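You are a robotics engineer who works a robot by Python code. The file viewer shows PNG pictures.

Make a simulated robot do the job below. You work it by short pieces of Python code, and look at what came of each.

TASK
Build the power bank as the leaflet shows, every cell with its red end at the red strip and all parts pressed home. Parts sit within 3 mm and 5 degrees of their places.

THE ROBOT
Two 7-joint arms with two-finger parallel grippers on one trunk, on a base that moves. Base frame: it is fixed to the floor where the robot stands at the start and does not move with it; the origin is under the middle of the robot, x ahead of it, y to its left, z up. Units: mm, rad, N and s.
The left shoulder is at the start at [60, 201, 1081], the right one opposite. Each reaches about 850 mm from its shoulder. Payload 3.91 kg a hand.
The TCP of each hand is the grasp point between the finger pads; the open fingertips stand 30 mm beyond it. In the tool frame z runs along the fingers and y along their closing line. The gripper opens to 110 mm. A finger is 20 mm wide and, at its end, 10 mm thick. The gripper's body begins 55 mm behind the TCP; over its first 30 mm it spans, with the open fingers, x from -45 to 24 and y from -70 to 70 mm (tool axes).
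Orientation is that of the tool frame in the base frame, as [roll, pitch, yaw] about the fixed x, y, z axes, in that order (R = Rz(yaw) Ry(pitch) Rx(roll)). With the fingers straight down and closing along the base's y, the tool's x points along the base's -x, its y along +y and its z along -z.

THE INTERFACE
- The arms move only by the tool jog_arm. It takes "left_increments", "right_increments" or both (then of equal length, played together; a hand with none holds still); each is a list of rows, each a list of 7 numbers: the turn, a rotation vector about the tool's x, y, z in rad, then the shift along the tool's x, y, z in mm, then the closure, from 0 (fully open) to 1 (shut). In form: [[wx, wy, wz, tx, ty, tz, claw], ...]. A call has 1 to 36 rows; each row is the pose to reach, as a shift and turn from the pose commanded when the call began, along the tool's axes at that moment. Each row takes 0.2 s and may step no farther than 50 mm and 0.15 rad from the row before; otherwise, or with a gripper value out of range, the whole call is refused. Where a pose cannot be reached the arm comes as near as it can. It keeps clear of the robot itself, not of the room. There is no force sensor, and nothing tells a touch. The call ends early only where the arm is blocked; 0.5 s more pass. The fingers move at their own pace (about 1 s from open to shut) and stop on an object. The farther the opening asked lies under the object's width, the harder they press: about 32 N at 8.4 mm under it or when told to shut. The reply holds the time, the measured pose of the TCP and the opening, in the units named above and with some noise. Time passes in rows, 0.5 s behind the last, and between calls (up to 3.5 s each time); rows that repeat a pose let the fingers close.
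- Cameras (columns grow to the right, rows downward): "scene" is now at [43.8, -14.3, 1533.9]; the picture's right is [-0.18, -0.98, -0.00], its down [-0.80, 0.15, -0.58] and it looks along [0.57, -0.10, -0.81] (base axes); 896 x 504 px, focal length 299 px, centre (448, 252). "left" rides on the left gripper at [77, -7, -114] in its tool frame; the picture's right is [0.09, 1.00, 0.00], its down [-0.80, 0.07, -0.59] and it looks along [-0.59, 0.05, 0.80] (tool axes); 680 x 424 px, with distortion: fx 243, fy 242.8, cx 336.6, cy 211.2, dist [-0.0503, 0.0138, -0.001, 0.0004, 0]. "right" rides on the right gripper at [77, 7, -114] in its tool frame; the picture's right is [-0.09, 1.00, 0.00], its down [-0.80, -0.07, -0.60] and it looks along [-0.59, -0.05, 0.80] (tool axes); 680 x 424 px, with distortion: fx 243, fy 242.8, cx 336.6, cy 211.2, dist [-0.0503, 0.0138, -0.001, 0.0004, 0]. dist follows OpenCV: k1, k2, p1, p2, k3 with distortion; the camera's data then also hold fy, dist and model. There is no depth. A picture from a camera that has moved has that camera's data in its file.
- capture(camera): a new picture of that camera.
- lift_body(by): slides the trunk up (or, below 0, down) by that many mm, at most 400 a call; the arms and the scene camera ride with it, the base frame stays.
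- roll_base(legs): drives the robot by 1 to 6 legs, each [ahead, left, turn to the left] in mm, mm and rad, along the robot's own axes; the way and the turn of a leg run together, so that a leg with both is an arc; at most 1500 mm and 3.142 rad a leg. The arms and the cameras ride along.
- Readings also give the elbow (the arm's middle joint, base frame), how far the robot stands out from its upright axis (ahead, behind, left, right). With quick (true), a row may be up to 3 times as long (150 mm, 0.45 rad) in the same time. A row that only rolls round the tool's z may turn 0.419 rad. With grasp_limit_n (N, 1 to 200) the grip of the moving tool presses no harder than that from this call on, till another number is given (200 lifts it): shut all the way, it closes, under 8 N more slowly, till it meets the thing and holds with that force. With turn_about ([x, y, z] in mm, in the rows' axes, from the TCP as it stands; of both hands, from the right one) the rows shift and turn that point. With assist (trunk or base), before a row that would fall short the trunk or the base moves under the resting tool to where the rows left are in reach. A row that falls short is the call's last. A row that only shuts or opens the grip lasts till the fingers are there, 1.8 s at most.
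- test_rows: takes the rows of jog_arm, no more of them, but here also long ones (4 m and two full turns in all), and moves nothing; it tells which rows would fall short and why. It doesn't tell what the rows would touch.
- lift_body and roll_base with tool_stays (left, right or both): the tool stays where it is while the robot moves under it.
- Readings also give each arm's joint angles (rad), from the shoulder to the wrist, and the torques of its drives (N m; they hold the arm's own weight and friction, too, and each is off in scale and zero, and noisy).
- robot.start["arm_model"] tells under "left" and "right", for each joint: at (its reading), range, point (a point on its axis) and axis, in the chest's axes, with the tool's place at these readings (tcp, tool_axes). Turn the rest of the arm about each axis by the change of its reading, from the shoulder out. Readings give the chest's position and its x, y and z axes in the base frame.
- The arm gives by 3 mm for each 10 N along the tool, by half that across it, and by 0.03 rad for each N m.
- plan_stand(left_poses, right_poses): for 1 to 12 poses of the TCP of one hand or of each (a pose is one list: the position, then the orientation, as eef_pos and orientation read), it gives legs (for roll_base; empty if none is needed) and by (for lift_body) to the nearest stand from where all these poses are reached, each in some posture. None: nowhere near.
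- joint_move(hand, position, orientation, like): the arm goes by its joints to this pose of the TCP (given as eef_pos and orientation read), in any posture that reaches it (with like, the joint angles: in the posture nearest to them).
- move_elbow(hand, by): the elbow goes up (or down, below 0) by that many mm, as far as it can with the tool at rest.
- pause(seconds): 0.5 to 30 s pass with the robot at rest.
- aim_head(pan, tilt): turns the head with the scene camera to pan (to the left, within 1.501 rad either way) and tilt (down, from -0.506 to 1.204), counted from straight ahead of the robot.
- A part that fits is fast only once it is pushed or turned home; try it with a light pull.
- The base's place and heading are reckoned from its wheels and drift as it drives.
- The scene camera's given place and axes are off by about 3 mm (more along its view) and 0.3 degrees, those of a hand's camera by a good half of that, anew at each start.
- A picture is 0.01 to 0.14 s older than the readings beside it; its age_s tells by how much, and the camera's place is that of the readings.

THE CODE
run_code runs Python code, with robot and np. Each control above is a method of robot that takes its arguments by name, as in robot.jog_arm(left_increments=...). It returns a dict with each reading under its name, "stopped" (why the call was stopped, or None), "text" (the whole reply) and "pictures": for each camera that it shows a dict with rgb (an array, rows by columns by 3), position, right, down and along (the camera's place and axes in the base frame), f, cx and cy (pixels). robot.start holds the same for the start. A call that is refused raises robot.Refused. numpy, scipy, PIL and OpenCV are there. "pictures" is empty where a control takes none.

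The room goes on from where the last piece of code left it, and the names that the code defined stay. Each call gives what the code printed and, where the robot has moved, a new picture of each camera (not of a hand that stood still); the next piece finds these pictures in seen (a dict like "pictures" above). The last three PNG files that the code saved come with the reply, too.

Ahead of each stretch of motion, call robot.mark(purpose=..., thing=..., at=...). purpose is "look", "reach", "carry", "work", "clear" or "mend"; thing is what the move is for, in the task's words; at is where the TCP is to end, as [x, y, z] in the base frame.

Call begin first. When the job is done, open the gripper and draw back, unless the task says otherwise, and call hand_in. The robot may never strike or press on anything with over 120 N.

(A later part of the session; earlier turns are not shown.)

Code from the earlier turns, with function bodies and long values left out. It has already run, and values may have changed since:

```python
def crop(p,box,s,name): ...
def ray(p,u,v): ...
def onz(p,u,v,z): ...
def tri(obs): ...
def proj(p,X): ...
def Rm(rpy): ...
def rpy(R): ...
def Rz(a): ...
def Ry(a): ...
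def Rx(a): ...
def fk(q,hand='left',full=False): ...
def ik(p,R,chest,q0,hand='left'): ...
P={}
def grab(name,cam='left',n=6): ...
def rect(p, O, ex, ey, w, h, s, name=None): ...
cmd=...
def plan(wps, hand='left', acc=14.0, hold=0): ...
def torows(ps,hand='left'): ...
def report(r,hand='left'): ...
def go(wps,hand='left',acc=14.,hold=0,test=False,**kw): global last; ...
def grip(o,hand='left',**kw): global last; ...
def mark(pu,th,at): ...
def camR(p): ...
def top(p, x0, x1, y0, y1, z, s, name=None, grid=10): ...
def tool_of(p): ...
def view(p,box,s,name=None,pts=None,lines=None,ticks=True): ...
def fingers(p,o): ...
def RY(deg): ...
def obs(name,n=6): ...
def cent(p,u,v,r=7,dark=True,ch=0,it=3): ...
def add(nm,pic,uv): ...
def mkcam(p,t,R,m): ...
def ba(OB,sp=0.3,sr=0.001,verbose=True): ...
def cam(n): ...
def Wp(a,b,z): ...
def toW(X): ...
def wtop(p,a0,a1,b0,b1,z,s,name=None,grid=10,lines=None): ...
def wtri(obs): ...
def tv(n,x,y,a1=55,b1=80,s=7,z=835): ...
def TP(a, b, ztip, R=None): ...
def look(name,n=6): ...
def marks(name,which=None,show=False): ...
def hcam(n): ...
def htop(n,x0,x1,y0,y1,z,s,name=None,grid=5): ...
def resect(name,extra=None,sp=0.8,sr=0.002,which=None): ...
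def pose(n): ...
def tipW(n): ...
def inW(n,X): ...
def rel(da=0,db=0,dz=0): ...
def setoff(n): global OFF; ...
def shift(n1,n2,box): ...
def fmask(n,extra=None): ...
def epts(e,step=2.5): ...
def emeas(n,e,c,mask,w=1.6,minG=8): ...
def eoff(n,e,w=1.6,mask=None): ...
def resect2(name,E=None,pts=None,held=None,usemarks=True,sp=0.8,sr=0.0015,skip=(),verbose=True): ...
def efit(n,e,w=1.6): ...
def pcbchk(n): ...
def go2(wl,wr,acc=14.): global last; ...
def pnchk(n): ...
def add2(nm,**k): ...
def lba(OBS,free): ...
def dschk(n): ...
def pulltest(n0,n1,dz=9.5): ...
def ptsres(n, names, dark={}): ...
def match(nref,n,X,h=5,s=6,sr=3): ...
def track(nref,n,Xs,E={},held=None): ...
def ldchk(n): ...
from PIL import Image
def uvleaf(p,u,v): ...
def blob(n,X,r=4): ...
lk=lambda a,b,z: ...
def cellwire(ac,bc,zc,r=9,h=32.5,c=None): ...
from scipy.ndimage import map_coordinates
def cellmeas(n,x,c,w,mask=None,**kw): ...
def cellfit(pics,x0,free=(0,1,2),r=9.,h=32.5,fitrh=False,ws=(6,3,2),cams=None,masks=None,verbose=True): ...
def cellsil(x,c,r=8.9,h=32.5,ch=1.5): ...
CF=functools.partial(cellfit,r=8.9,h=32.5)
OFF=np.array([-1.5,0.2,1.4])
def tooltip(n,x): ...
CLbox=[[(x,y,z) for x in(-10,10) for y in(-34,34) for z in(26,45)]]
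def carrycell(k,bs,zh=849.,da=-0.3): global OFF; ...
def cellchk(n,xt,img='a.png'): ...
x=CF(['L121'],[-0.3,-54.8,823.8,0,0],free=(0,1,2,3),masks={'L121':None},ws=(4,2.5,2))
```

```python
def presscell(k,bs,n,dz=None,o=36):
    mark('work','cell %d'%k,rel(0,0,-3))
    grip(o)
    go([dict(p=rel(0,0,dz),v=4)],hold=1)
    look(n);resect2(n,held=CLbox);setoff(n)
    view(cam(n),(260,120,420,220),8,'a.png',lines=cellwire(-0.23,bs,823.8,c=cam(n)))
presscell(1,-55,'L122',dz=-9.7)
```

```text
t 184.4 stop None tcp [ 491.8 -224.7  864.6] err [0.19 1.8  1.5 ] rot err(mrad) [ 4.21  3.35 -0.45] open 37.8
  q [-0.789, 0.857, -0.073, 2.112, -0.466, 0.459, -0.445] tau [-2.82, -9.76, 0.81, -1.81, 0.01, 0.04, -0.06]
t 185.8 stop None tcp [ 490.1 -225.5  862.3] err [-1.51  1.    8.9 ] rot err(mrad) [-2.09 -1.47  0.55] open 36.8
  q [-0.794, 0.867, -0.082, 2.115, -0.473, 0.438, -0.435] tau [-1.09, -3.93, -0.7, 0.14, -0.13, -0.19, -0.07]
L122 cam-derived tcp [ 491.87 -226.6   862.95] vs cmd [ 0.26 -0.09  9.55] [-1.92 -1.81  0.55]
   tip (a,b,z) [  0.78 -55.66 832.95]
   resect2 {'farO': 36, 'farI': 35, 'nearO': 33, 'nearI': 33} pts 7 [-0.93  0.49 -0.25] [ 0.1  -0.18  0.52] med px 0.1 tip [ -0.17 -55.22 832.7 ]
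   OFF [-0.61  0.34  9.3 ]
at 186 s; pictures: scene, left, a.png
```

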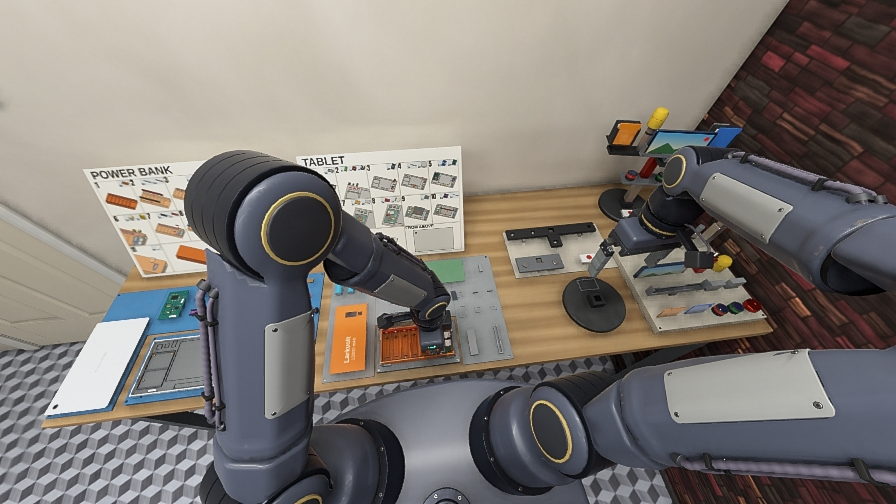

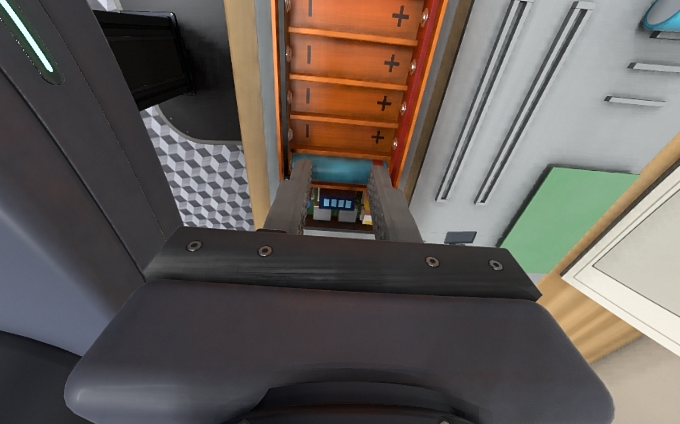

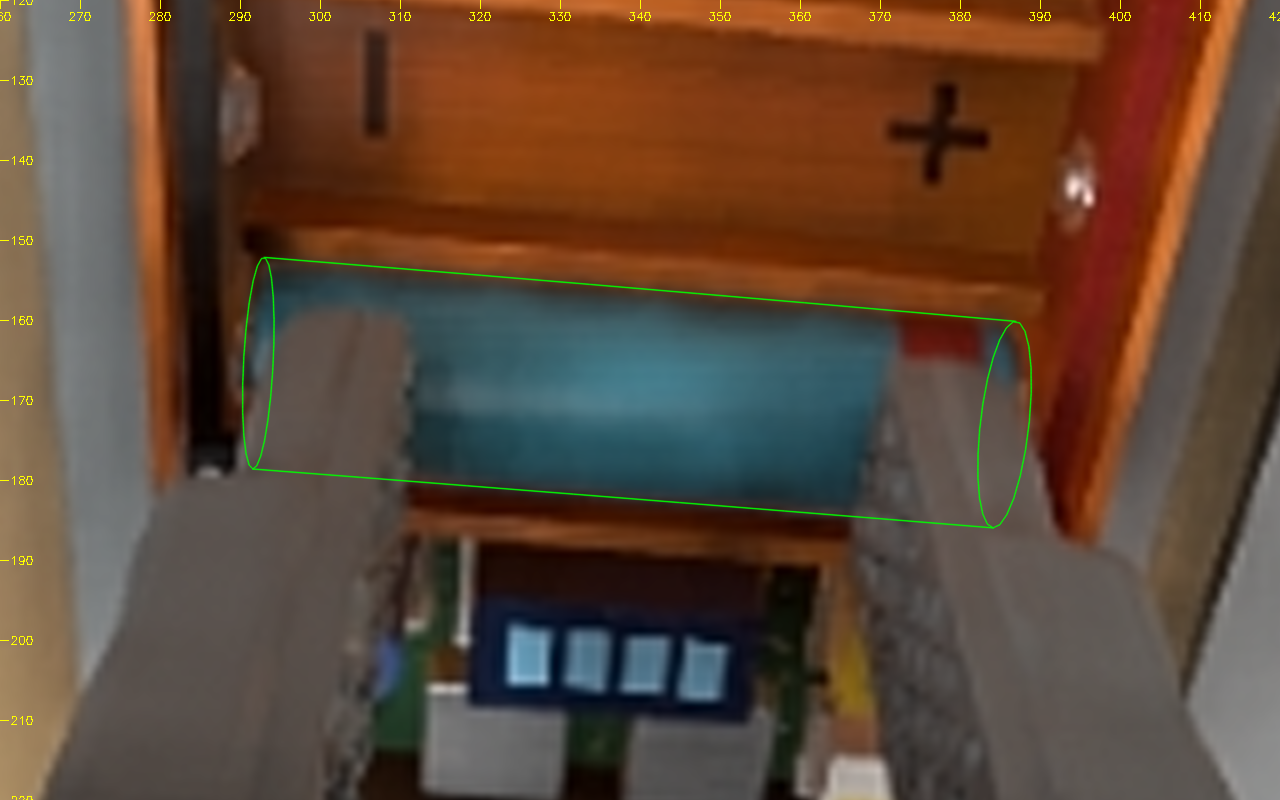

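```python
def pickcell(k,bsrc,bfrom,n,ac=193.3):
    global OFF
    p0=cmd['left'][0].copy();o0=cmd['left'][2]
    OFF=np.array([-1.7,0.3,1.4])
    mark('reach','cell %d'%k,TP(ac,bsrc,817.7))
    d=np.array([ac,bsrc])-[0,bfrom];d=d/np.linalg.norm(d)*8
    wps=[dict(p=p0+[0,0,28],v=14,b=11,o=o0),dict(p=TP(ac-d[0],bsrc-d[1],848),o=78,b=16),dict(p=TP(ac,bsrc,830),v=16,b=4),dict(p=TP(ac,bsrc,817.7),v=10)]
    go(wps,hold=0)
    look(n)
    xs=[]
    for db in (0,33.5,67):
        try: xs.append(CF([n],[193.5,bsrc+db,812.8,0,0],free=(0,1,2,3))) if bsrc+db<190 else None
        except Exception as e: print('fit failed',db,e)
    print('in tool',tooltip(n,xs[0]))
    view(cam(n),(240,0,440,230),4.5,'a.png',lines=cellwire(*xs[0][:3],c=cam(n)));return xs
xs=pickcell(2,49.3,-55,'L123')
Image.fromarray(np.hstack([wtop(n,15,38,-66,-44,832.5,25,grid=2) for n in('L121','L122')])).save('b.png')
```

```text
t 189.0 stop None tcp [ 689.9 -133.5  847.5] err [-2.13  0.1   1.2 ] rot err(mrad) [0.33 5.58 1.54] open 77.7
  q [-0.271, 0.96, -0.024, 1.618, -0.49, 0.721, -0.974] tau [-5.06, -13.5, 1.73, -2.68, -0.03, -0.07, -0.04]
L123 cam-derived tcp [ 689.97 -132.17  847.88] vs cmd [-2.06  1.42  1.58] [0.07 5.03 0.27]
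   tip (a,b,z) [192.73  50.39 817.88]
cell [194.4   50.8  812.36] yaw,pitch deg [0.06 0.  ] r,h 8.9 32.5 med 0.09 {'L123': [12, 12, 7, 7]}
cell [194.33  83.77 812.64] yaw,pitch deg [0.22 0.  ] r,h 8.9 32.5 med 0.05 {'L123': [12, 12, 7, 7]}
cell [194.29 119.1  812.98] yaw,pitch deg [0.01 0.  ] r,h 8.9 32.5 med 0.15 {'L123': [12, 12, 7, 7]}
in tool [ 0.4   1.7  35.51]
at 189 s; pictures: scene, left, a.png, b.png
```

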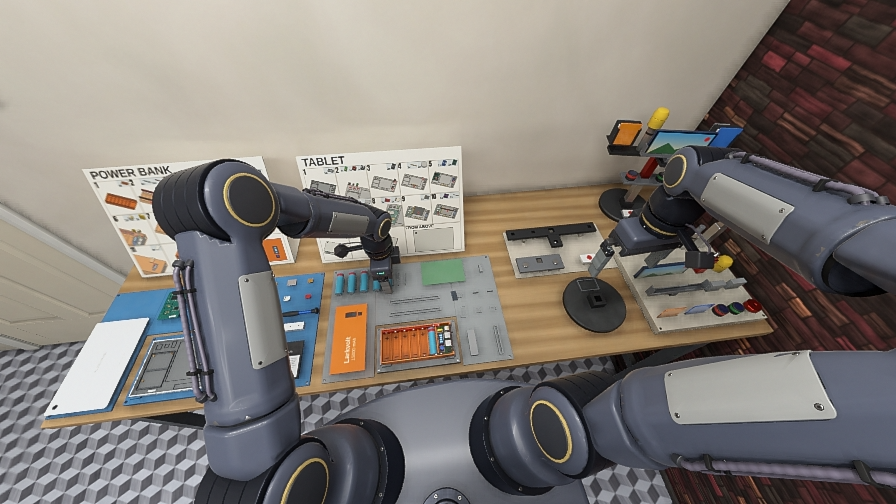

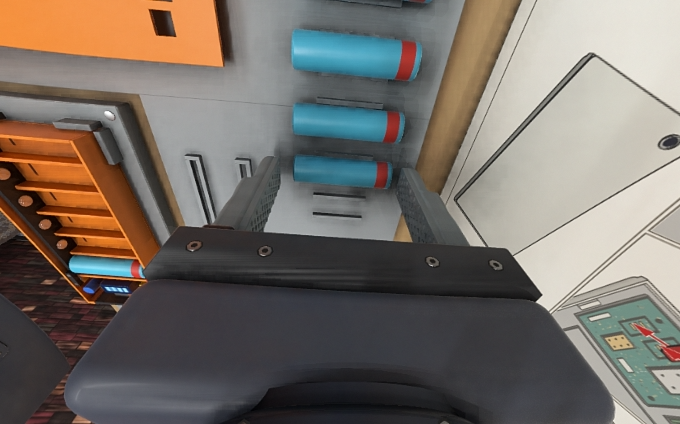

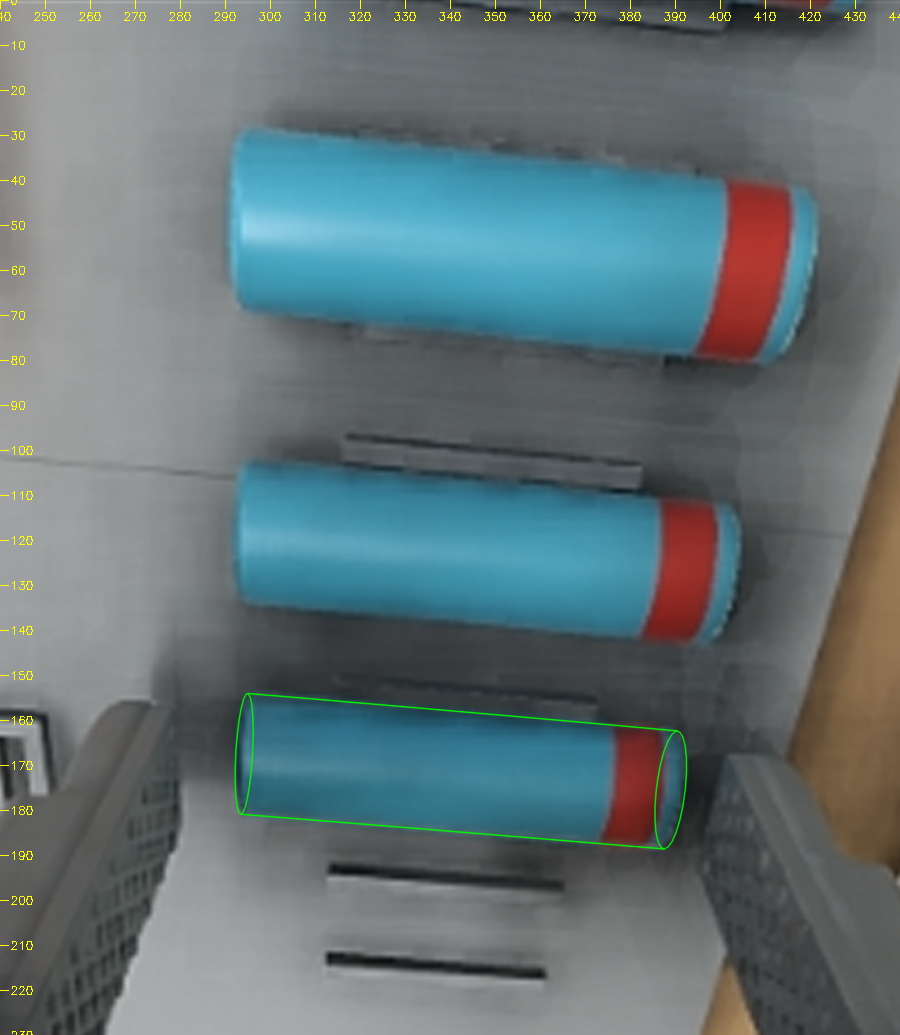

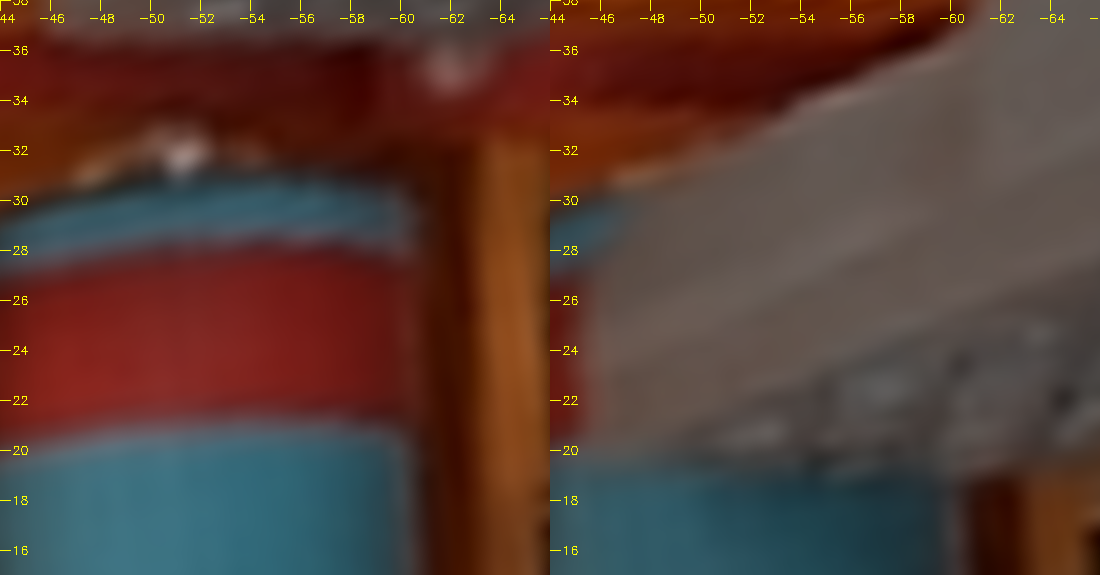

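```python
r=grip(56,grasp_limit_n=22)
assert 62<r['left_opening']<66
carrycell(2,-33.2,zh=846,da=0.2)
x=cellchk('L124',(0.3,0,36))
```

```text
t 190.0 stop None tcp [ 689.5 -133.5  847.9] err [-2.53  0.1   1.6 ] rot err(mrad) [1.03 0.53 0.55] open 64.4
  q [-0.276, 0.956, -0.028, 1.623, -0.494, 0.714, -0.967] tau [-4.79, -12.53, 1.85, -2.49, 0.08, 0.07, -0.09]
t 192.8 stop None tcp [ 493.7 -202.7  874.8] err [-0.17  1.7   1.  ] rot err(mrad) [2.15 2.47 0.55] open 64.4
  q [-0.749, 0.798, -0.082, 2.162, -0.492, 0.457, -0.468] tau [-2.51, -8.79, 0.7, -1.96, -0.06, -0.04, -0.11]
L124 cam-derived tcp [ 492.02 -202.91  875.61] vs cmd [-1.85  1.49  1.81] [ 2.41  3.24 -0.34]
   tip (a,b,z) [ -0.63 -31.88 845.61]
   resect2 {'farO': 43, 'farI': 44, 'nearO': 32, 'nearI': 35, 'partL': 26, 'partR': 26} pts 7 [ 0.93 -0.83 -0.59] [-1.11 -0.43  0.27] med px 0.1 tip [  0.37 -32.69 845.02]
   OFF [-1.    0.7   1.22]
cell [  0.34 -33.55 837.74] yaw,pitch deg [0.37 0.  ] r,h 8.9 32.5 med 0.09 {'L124': [11, 6, 7, 7]}
in tool [-0.87 -0.01 37.28]
at 193 s; pictures: scene, left, a.png
```

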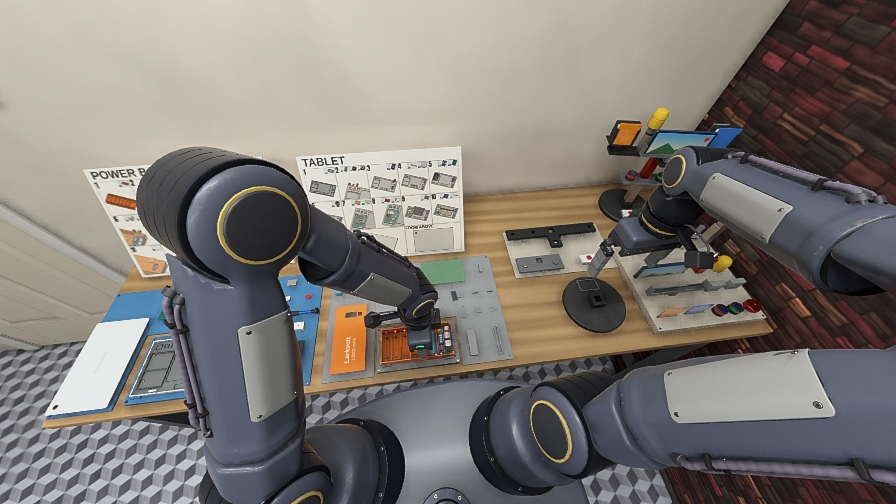

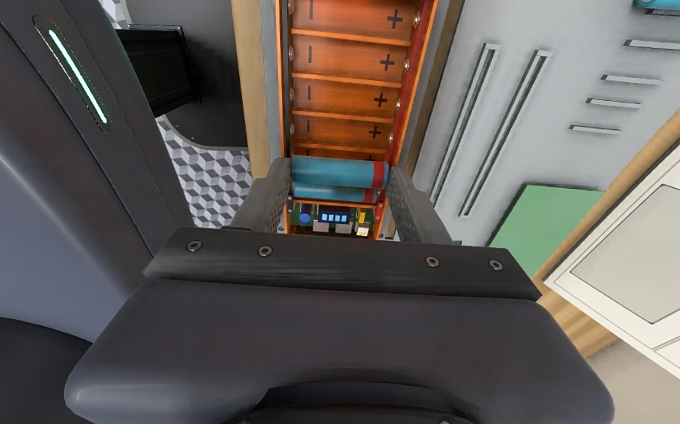

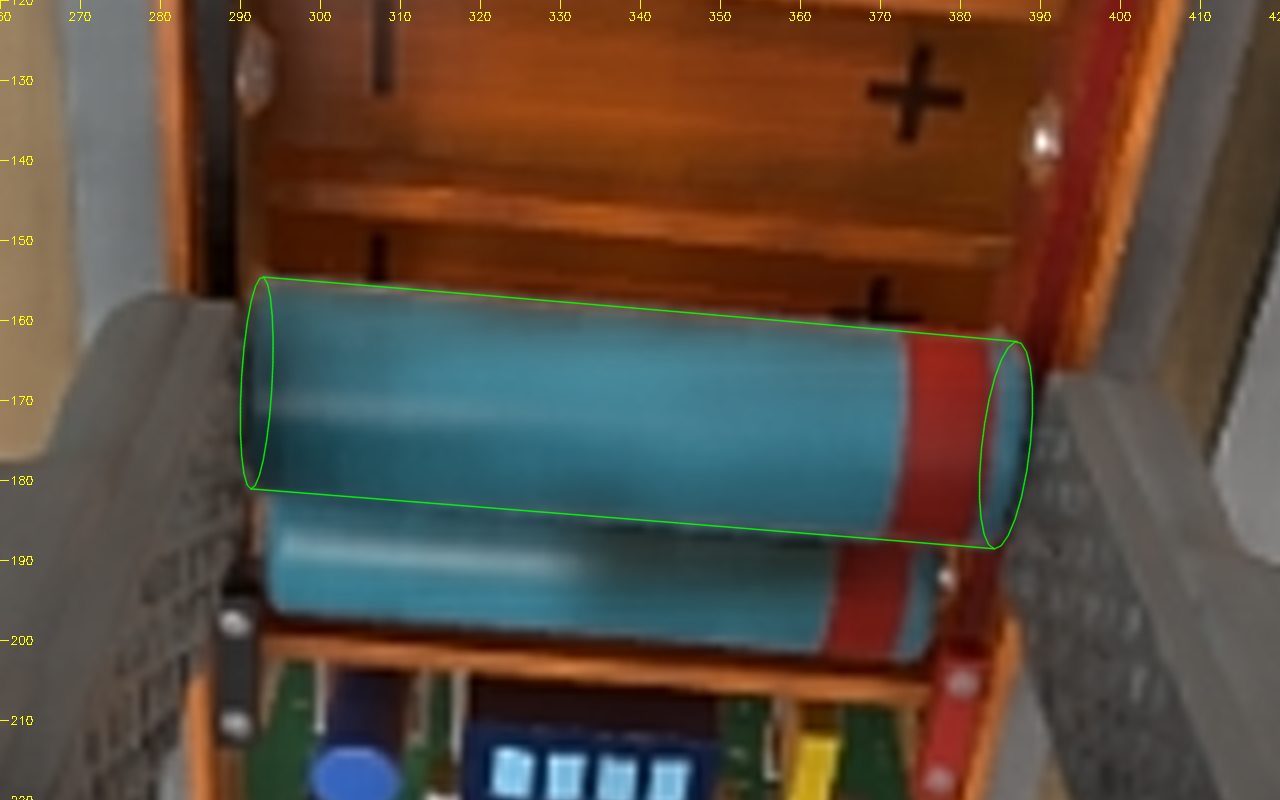

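```python
def dropcell(k,bs,n,da,db,dz):
    go([dict(p=rel(da,db,dz),v=5)],hold=0)
    grip(70)
    look(n);resect2(n,held=CLbox);setoff(n)
    x=CF([n],[-0.3,bs,823.8,0,0],free=(0,1,3),masks={n:None},ws=(3,2.5,2))
    view(cam(n),(260,120,420,220),8,'a.png',lines=cellwire(*x[:3],c=cam(n)));return x
x=dropcell(2,-33,'L125',0,0,-10.3)
```

```text
t 193.6 stop None tcp [ 493.8 -201.9  865.4] err [-0.07  2.5   1.9 ] rot err(mrad) [2.15 2.47 0.55] open 64.4
  q [-0.75, 0.827, -0.094, 2.162, -0.503, 0.426, -0.461] tau [-2.97, -9.62, 0.6, -1.56, -0.08, -0.09, -0.05]
t 194.4 stop None tcp [ 492.7 -202.   864.8] err [-1.17  2.4   1.3 ] rot err(mrad) [1.15 2.53 0.55] open 69.9
  q [-0.747, 0.826, -0.093, 2.161, -0.501, 0.429, -0.463] tau [-2.9, -9.61, 0.74, -1.67, -0.02, 0.0, -0.04]
L125 cam-derived tcp [ 493.52 -202.7   865.8 ] vs cmd [-0.36  1.7   2.3 ] [ 2.46  2.55 -1.5 ]
   tip (a,b,z) [  0.87 -31.59 835.8 ]
   resect2 {'farO': 41, 'farI': 42, 'nearO': 32, 'nearI': 35, 'partL': 26, 'partR': 25} pts 7 [-0.45 -0.3   0.26] [-0.99 -0.15  1.68] med px 0.1 tip [  0.45 -31.95 836.07]
   OFF [-0.88  1.44  2.57]
cell [ -0.2  -33.33 823.8 ] yaw,pitch deg [-0.44  0.  ] r,h 8.9 32.5 med 0.24 {'L125': [0, 12, 6, 6]}
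at 194 s; pictures: scene, left, a.png
```

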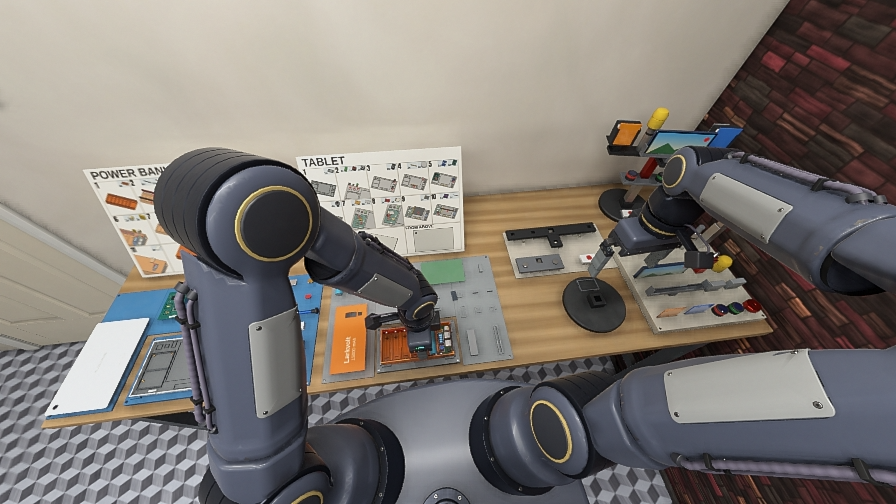

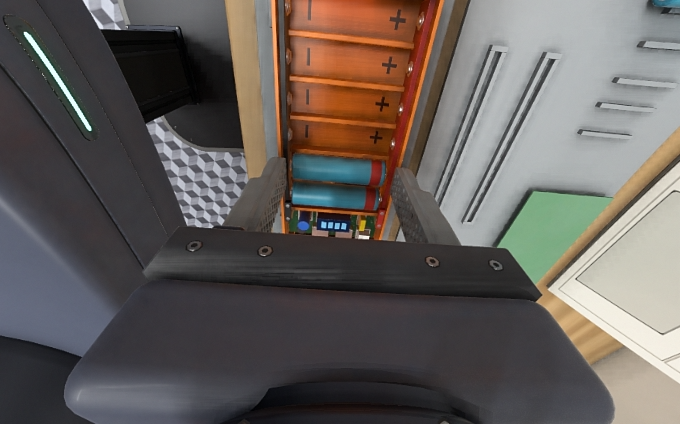

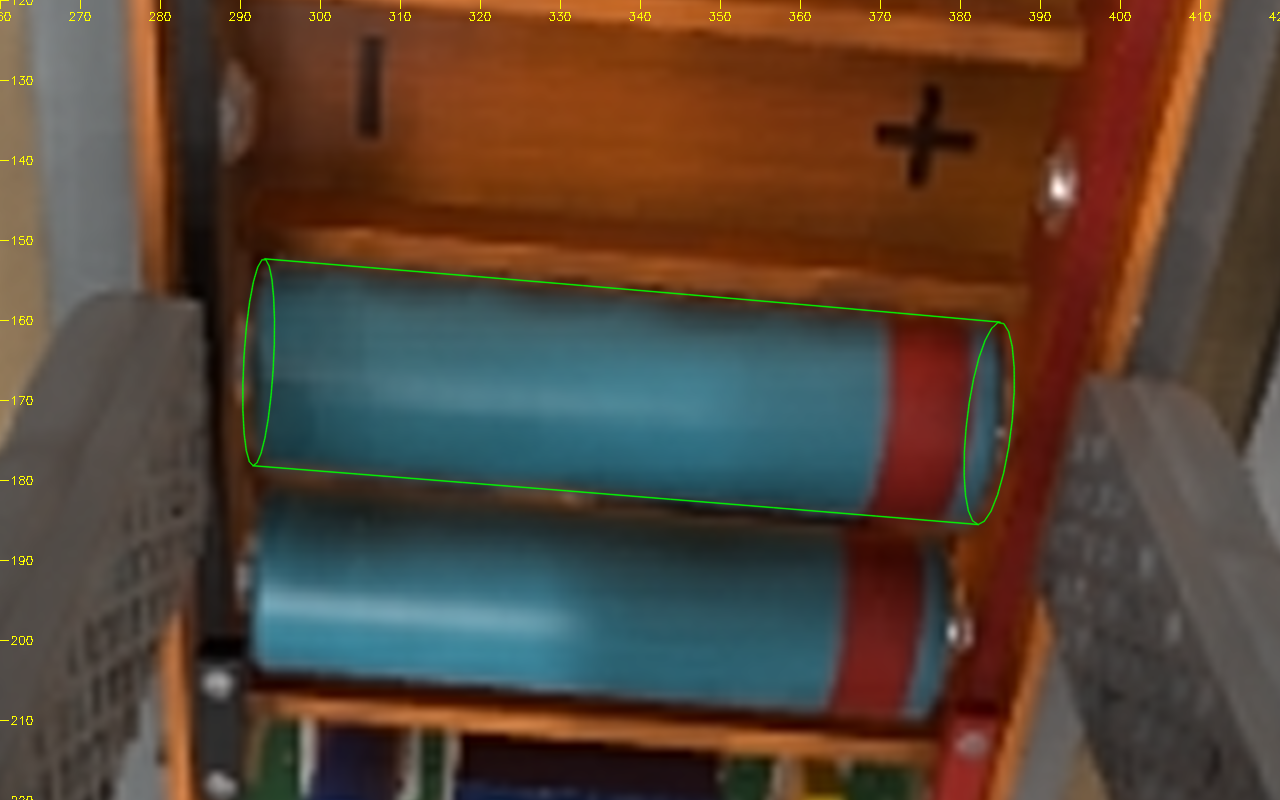

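```python
def band(n,bs,angs=(20,35,50)):
    o=[]
    for g in angs:
        g=np.radians(g);aa=np.arange(15,26,0.1)
        U=proj(cam(n),[Wp(a,bs+9*np.sin(g),823.8+9*np.cos(g)) for a in aa]);rgb=P[n]['rgb'].astype(float)
        f=map_coordinates(rgb[...,1],[U[:,1],U[:,0]],order=3);lo,hi=f[-15:].mean(),f[:15].mean()
        o.append(aa[np.argmax(f<(lo+hi)/2)])
    return np.round(o,2)
presscell(2,-33,'L126',dz=-10.0,o=16)
print('cell1 before',band('L121',-55),'after',band('L125',-55),band('L126',-55))
print('cell2 before',band('L125',-33),'after',band('L126',-33))
```

```text
t 196.7 stop None tcp [ 493.3 -203.5  864.2] err [-0.57  0.9   0.7 ] rot err(mrad) [-1.66  5.7  -1.46] open 16.1
  q [-0.742, 0.827, -0.091, 2.161, -0.501, 0.426, -0.466] tau [-2.53, -8.89, 0.72, -1.48, -0.06, -0.09, -0.1]
t 197.6 stop None tcp [ 492.7 -202.7  861.9] err [-1.17  1.7   8.4 ] rot err(mrad) [-2.03 -0.48  2.55] open 16.6
  q [-0.75, 0.838, -0.099, 2.162, -0.508, 0.41, -0.457] tau [-2.15, -4.27, 1.59, 0.06, 0.31, -0.53, -0.09]
L126 cam-derived tcp [ 492.96 -202.89  863.54] vs cmd [-0.92  1.5  10.04] [-1.89  1.7   0.39]
   tip (a,b,z) [  0.36 -31.94 833.54]
   resect2 {'farO': 39, 'farI': 32, 'nearO': 44, 'nearI': 38, 'partL': 6, 'partR': 6} pts 7 [ 0.37  0.2  -0.76] [-1.07 -0.43  1.57] med px 0.1 tip [  0.73 -31.75 832.78]
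   OFF [-0.58  1.62  9.28]
cell1 before [21.2 21.3 21.2] after [21.4 21.3 21.3] [15. 15. 15.]
cell2 before [21.6 21.6 21.6] after [23.  22.  21.4]
at 198 s; pictures: scene, left, a.png
```

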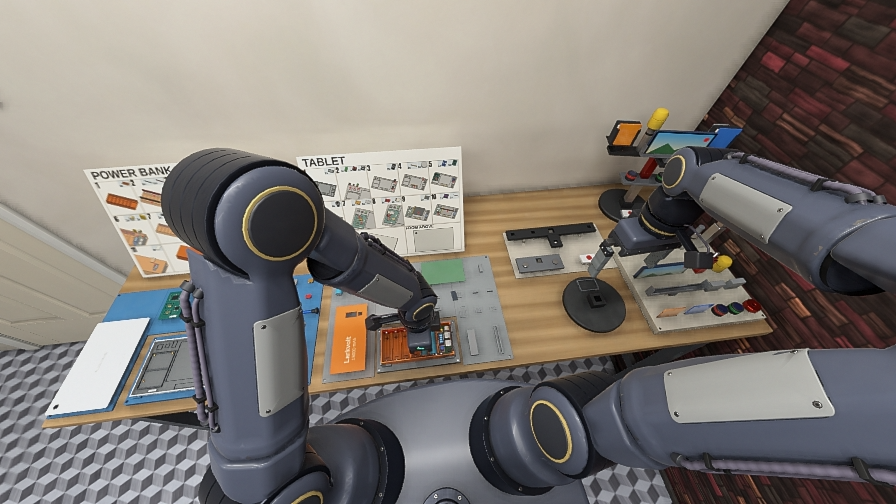

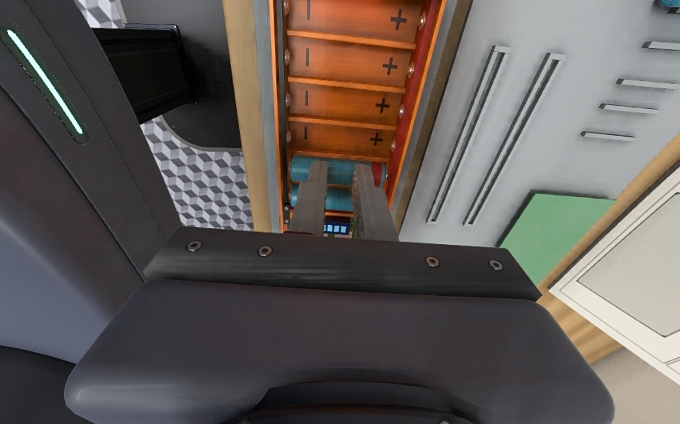

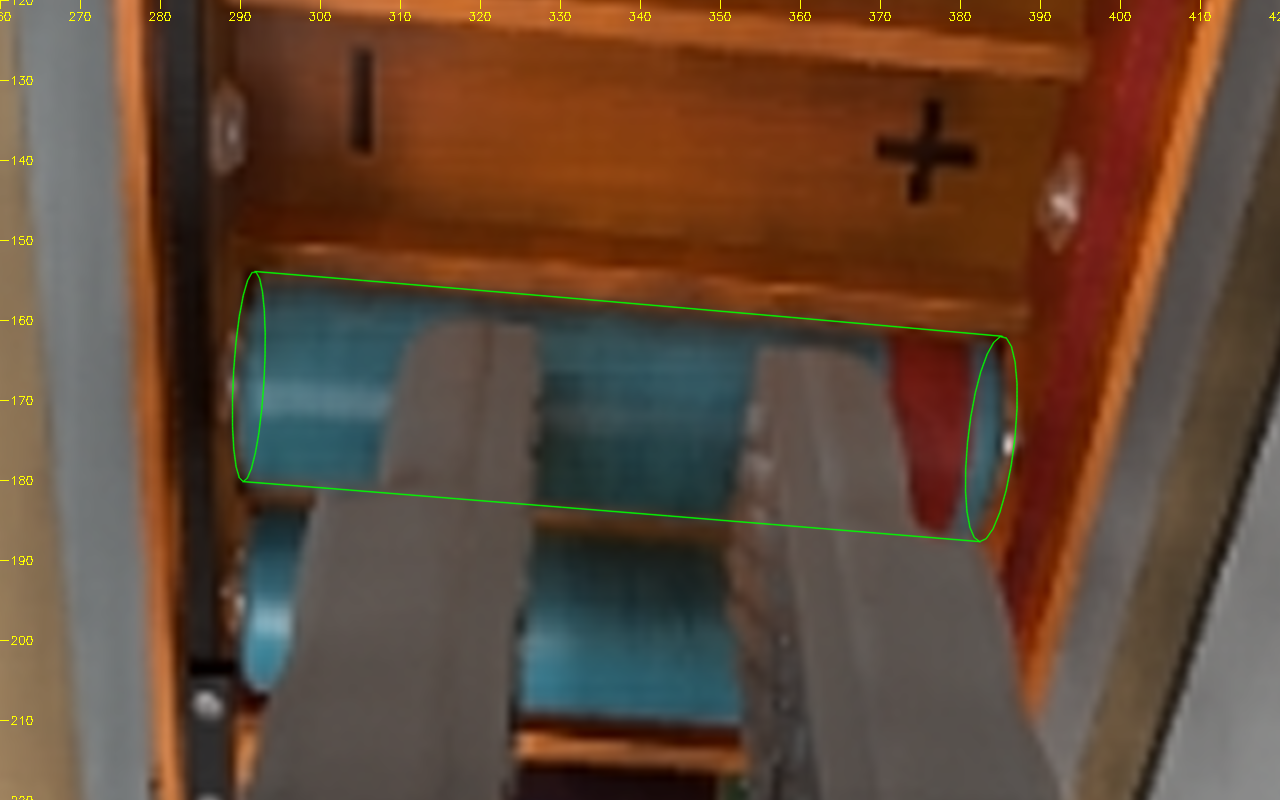

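```python
xs=pickcell(3,82.4,-33,'L127',ac=193.9)
```

```text
t 200.5 stop None tcp [694.7 -98.3 848. ] err [0.11 2.29 1.7 ] rot err(mrad) [ 5.03  0.29 -1.45] open 77.8
  q [-0.202, 0.93, -0.026, 1.637, -0.513, 0.71, -1.028] tau [-4.79, -13.49, 1.52, -2.93, -0.11, -0.08, -0.01]
L127 cam-derived tcp [ 694.7  -100.47  847.98] vs cmd [0.11 0.12 1.68] [ 5.38  3.39 -3.09]
   tip (a,b,z) [195.6   82.48 817.98]
cell [194.18  81.41 813.01] yaw,pitch deg [0.3 0. ] r,h 8.9 32.5 med 0.05 {'L127': [12, 12, 7, 7]}
cell [194.22 116.62 813.  ] yaw,pitch deg [0.04 0.  ] r,h 8.9 32.5 med 0.09 {'L127': [12, 12, 7, 7]}
cell [194.27 150.78 813.37] yaw,pitch deg [-0.15  0.  ] r,h 8.9 32.5 med 0.13 {'L127': [12, 12, 7, 7]}
in tool [-1.1  -1.4  34.97]
at 201 s; pictures: scene, left, a.png
```

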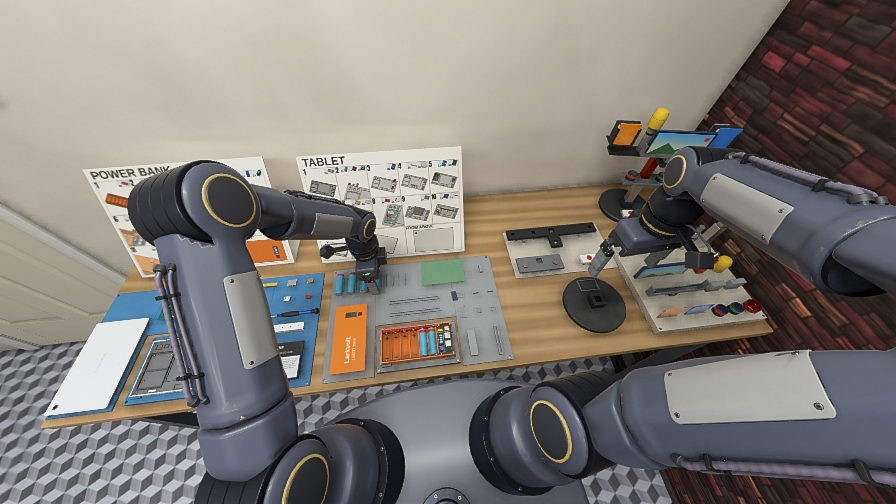

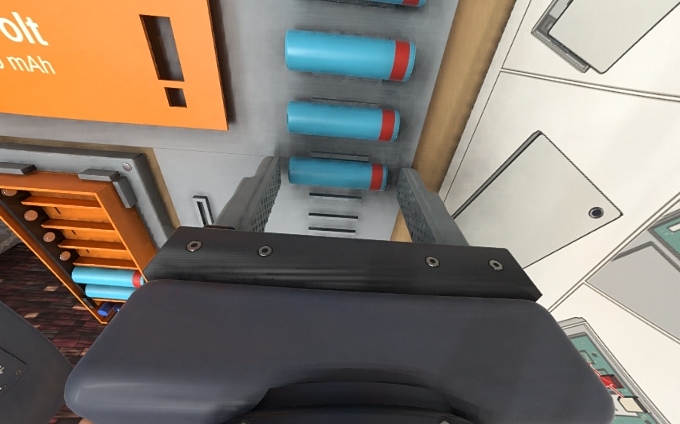

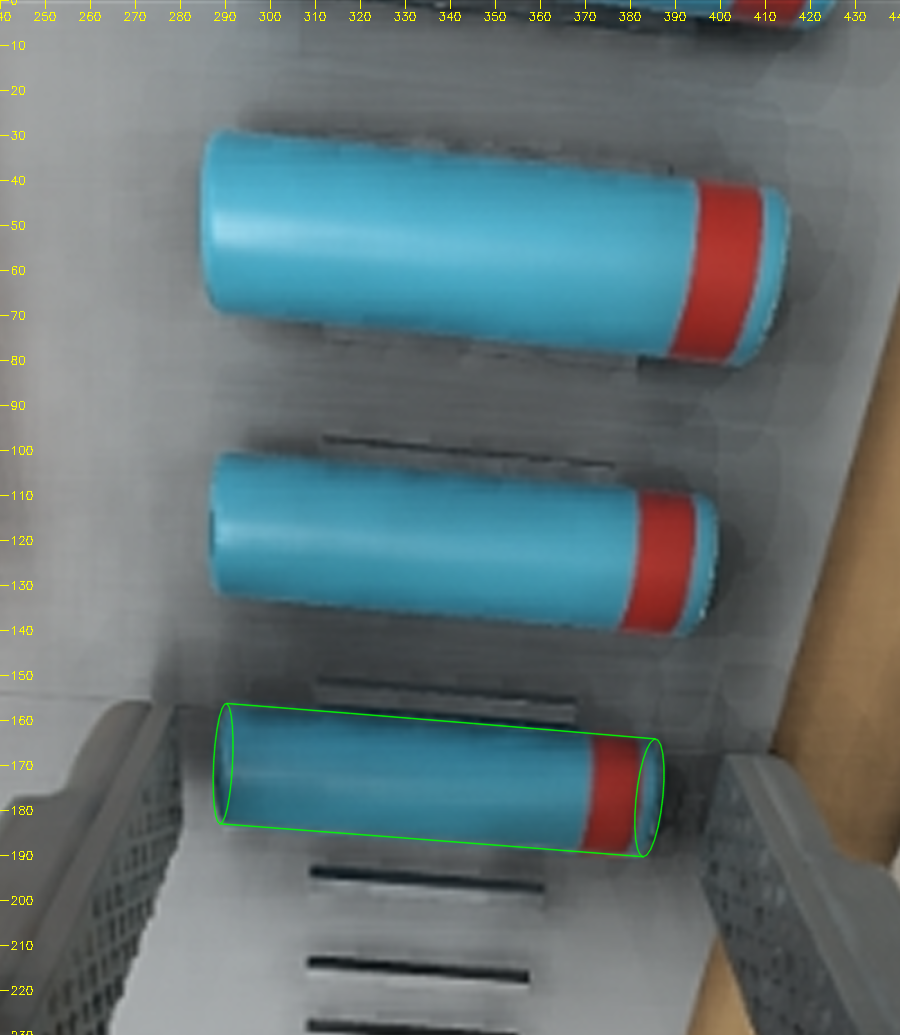

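```python
r=grip(56,grasp_limit_n=22)
assert 62<r['left_opening']<66
carrycell(3,-10.9,zh=846.5,da=0.2)
def cellchk(n,xt,img='a.png'):
    look(n);resect2(n,held=CLbox);setoff(n)
    x=CF([n],np.r_[inW(n,[xt])[0],0,0],free=(0,1,3),masks={n:None},ws=(3,2.5,2))
    print('in tool',tooltip(n,x))
    view(cam(n),(260,120,420,220),8,img,lines=cellwire(*x[:3],c=cam(n)));return x
x=cellchk('L128',(-1.1,0,35.6))
```

```text
t 202.4 stop None tcp [694.3 -98.7 848. ] err [-0.29  1.89  1.7 ] rot err(mrad) [ 2.27  4.47 -0.45] open 64.1
  q [-0.201, 0.929, -0.024, 1.637, -0.511, 0.712, -1.028] tau [-5.1, -13.14, 1.93, -2.86, -0.04, -0.01, -0.07]
t 205.1 stop None tcp [ 492.4 -181.5  876.5] err [-2.8   0.64  2.2 ] rot err(mrad) [ 4.27  4.35 -0.45] open 64.1
  q [-0.7, 0.752, -0.084, 2.208, -0.529, 0.454, -0.489] tau [-3.06, -9.32, 0.73, -1.42, -0.08, -0.03, -0.04]
L128 cam-derived tcp [ 493.05 -181.83  876.92] vs cmd [-2.15  0.3   2.62] [ 4.8   6.38 -0.58]
   tip (a,b,z) [ -0.95 -10.72 846.92]
   resect2 {'farO': 36, 'farI': 37, 'nearO': 29, 'nearI': 31, 'leftO': 29, 'leftI': 28, 'partL': 27, 'partR': 26} pts 6 [ 0.65 -0.36  0.27] [-0.86 -0.36  0.27] med px 0.1 tip [ -0.27 -11.06 847.19]
   OFF [-1.68  0.07  2.89]
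cell [ -0.36 -12.1  841.59] yaw,pitch deg [0.33 0.  ] r,h 8.9 32.5 med 0.15 {'L128': [12, 5, 7, 7]}
in tool [-1.05 -0.06 35.6 ]
at 205 s; pictures: scene, left, a.png
```

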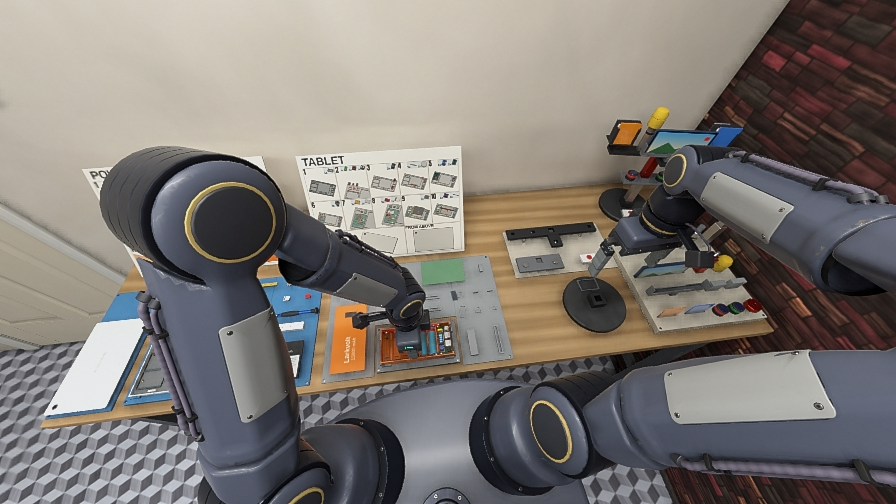

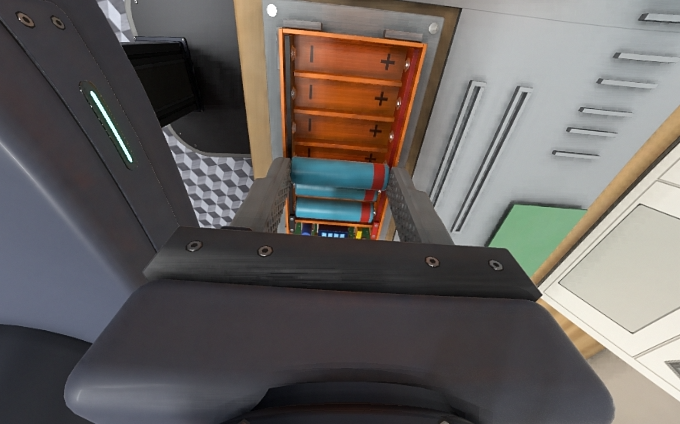

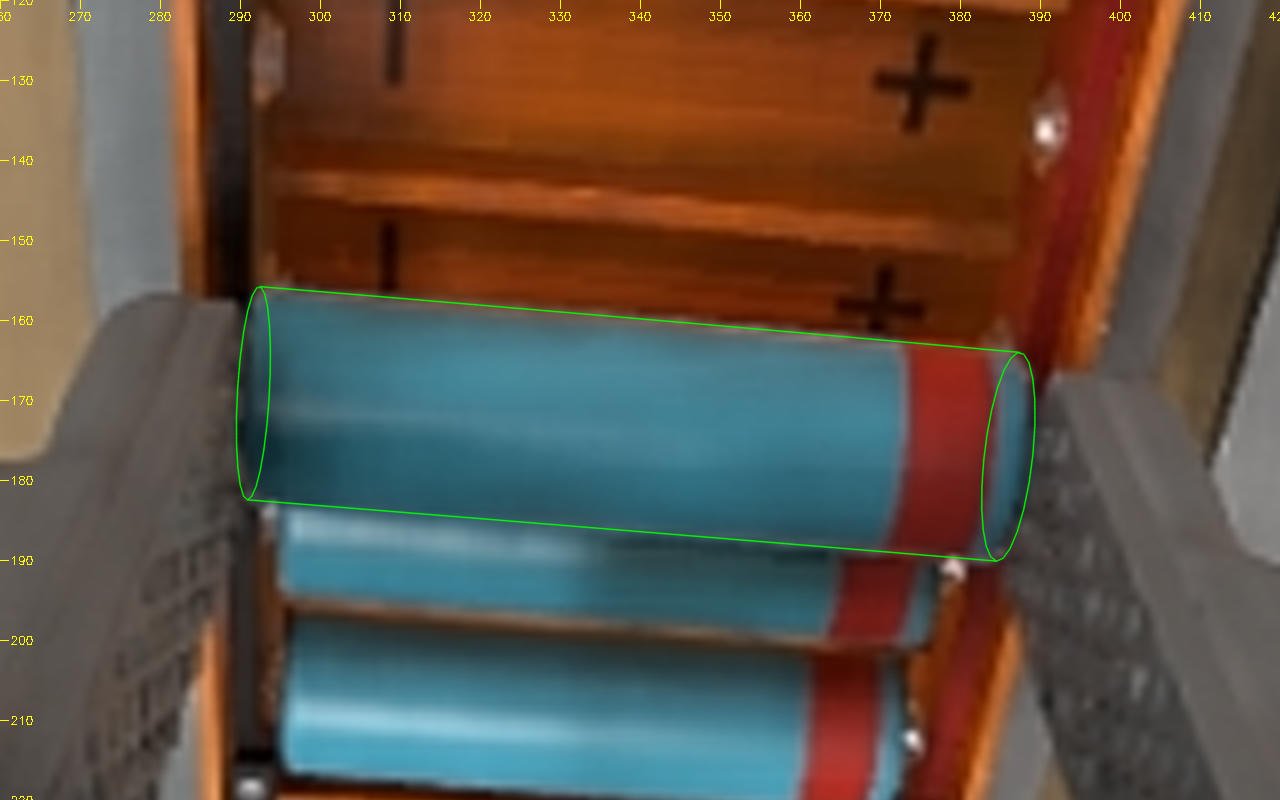

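```python
x=dropcell(3,-11,'L129',0.4,0.6,-11.5)
print(band('L129',-11),band('L129',-33),band('L129',-55))
```

```text
t 206.1 stop None tcp [ 492.9 -181.1  864.3] err [-2.73  0.46  1.5 ] rot err(mrad) [ 4.33  5.34 -0.44] open 64.1
  q [-0.703, 0.792, -0.101, 2.203, -0.541, 0.415, -0.476] tau [-3.13, -9.01, 0.87, -1.98, -0.02, 0.02, -0.04]
t 206.9 stop None tcp [ 493.1 -180.9  864.1] err [-2.53  0.66  1.3 ] rot err(mrad) [ 4.33  5.34 -0.44] open 70.0
  q [-0.702, 0.792, -0.101, 2.203, -0.543, 0.415, -0.478] tau [-2.57, -8.98, 0.81, -1.62, -0.02, 0.02, -0.08]
L129 cam-derived tcp [ 493.94 -183.    865.16] vs cmd [-1.69 -1.44  2.36] [ 4.22  6.95 -2.44]
   tip (a,b,z) [ -0.01 -11.85 835.16]
   resect2 {'farO': 33, 'farI': 34, 'nearO': 29, 'nearI': 30, 'leftO': 29, 'leftI': 28} pts 6 [0.15 0.55 0.12] [ 0.12 -0.4   0.83] med px 0.1 tip [  0.12 -11.3  835.28]
   OFF [-1.74 -0.77  2.48]
cell [ -0.78 -11.04 823.8 ] yaw,pitch deg [-0.77  0.  ] r,h 8.9 32.5 med 0.21 {'L129': [1, 12, 6, 6]}
[21.  21.  21.1] [21.2 21.3 21.4] [21.3 21.2 21.3]
at 207 s; pictures: scene, left, a.png
```

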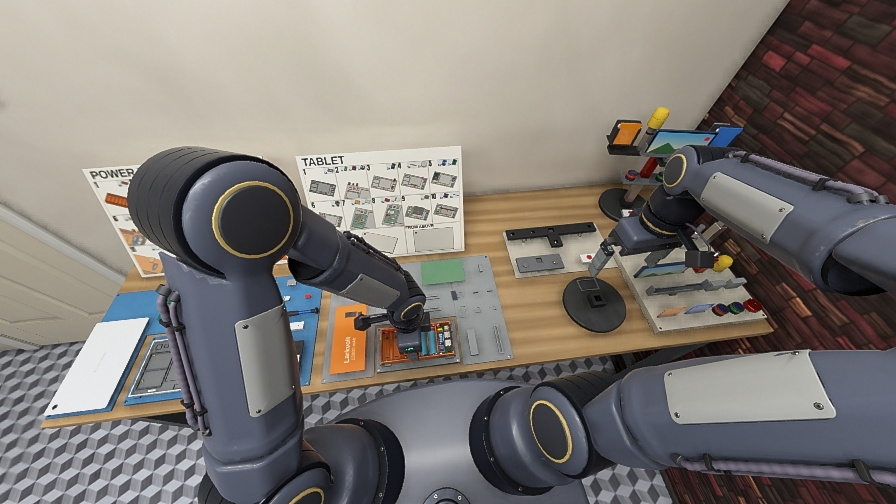

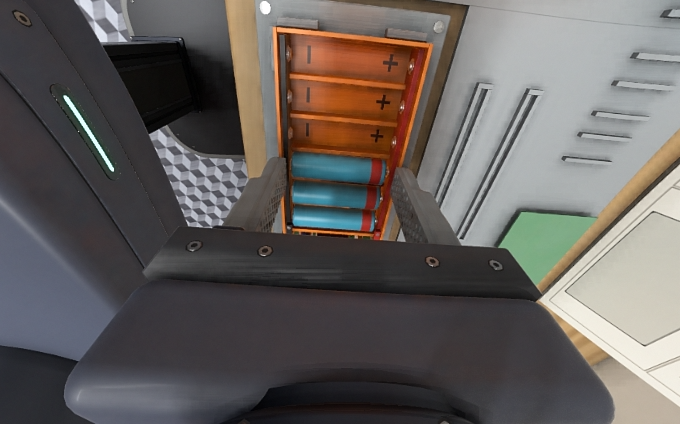

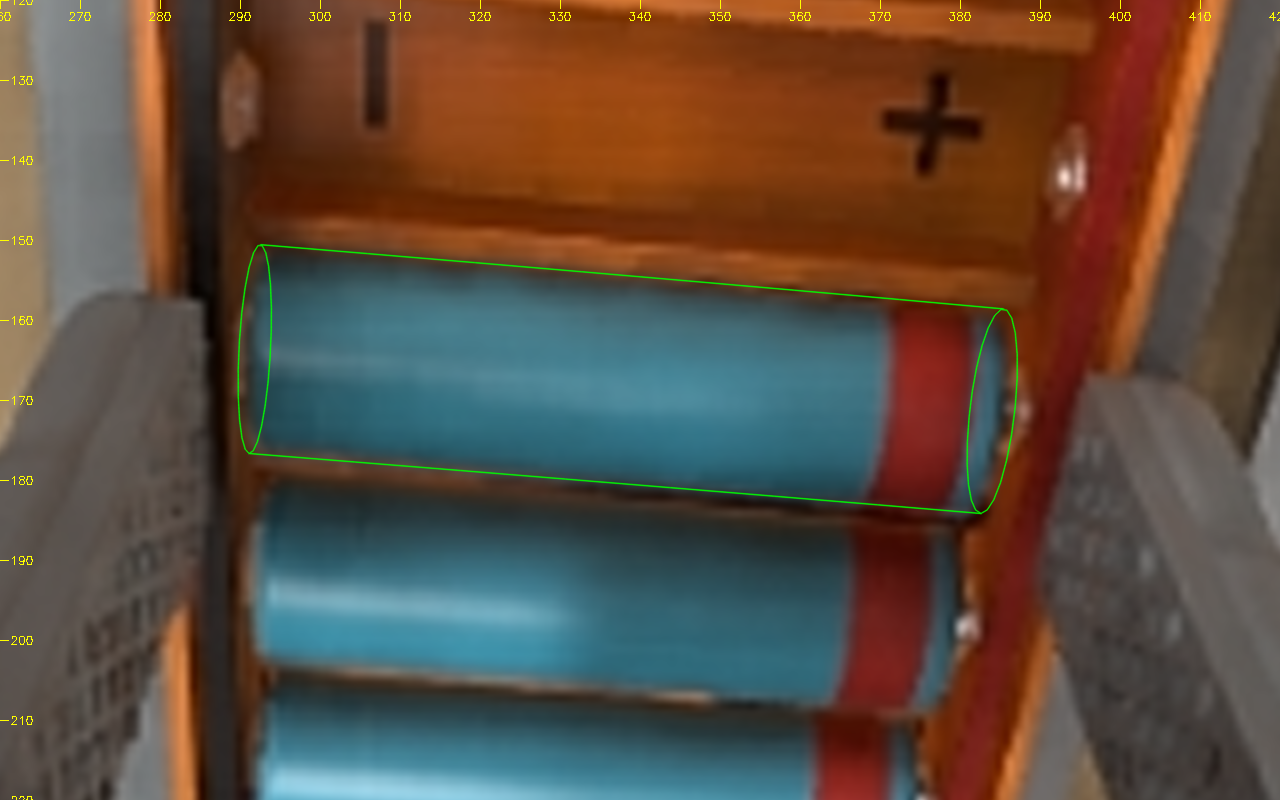

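```python
presscell(3,-11,'L130',dz=-9.6,o=30)
assert 832<tipW('L130')[2]<833.5
xs=pickcell(4,117.0,-11,'L131',ac=193.4)
```

```text
t 208.5 stop None tcp [ 493.3 -181.   864.1] err [-2.33  0.56  1.3 ] rot err(mrad) [-1.72  4.7  -1.46] open 30.4
  q [-0.698, 0.791, -0.099, 2.204, -0.543, 0.41, -0.48] tau [-2.69, -9.17, 0.94, -1.28, -0.01, 0.03, -0.06]
t 209.4 stop None tcp [ 495.4 -180.5  861.8] err [-0.23  1.06  8.6 ] rot err(mrad) [-0.9   1.65 -1.46] open 30.4
  q [-0.698, 0.803, -0.106, 2.203, -0.548, 0.4, -0.476] tau [-1.05, -4.4, 0.08, -0.34, -0.01, -0.24, -0.1]
L130 cam-derived tcp [ 494.72 -182.68  861.96] vs cmd [-0.91 -1.12  8.76] [-0.84  2.66 -1.32]
   tip (a,b,z) [  0.89 -11.63 831.96]
   resect2 {'farO': 30, 'farI': 25, 'nearO': 32, 'nearI': 29, 'leftO': 29, 'leftI': 28} pts 6 [0.46 0.38 0.66] [-0.1  -0.31  1.05] med px 0.1 tip [  1.33 -11.23 832.62]
   OFF [-0.52 -0.77  9.42]
t 212.5 stop None tcp [693.1 -64.8 847.5] err [-3.04  1.22  1.2 ] rot err(mrad) [-3.15 -2.41 -1.45] open 80.4
  q [-0.124, 0.881, -0.019, 1.674, -0.532, 0.695, -1.087] tau [-5.26, -13.18, 1.84, -2.56, -0.03, -0.09, -0.02]
L131 cam-derived tcp [692.05 -64.6  849.01] vs cmd [-4.1   1.42  2.71] [-0.11 -0.56 -4.4 ]
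   tip (a,b,z) [190.96 117.97 819.01]
cell [193.16 118.3  813.38] yaw,pitch deg [-0.12  0.  ] r,h 8.9 32.5 med 0.1 {'L131': [12, 12, 7, 7]}
cell [193.33 152.34 813.29] yaw,pitch deg [-0.04  0.  ] r,h 8.9 32.5 med 0.08 {'L131': [12, 12, 7, 7]}
cell [193.32 185.19 813.59] yaw,pitch deg [-0.12  0.  ] r,h 8.9 32.5 med 0.12 {'L131': [12, 12, 7, 7]}
in tool [ 0.34  2.2  35.64]
at 212 s; pictures: scene, left, a.png
```

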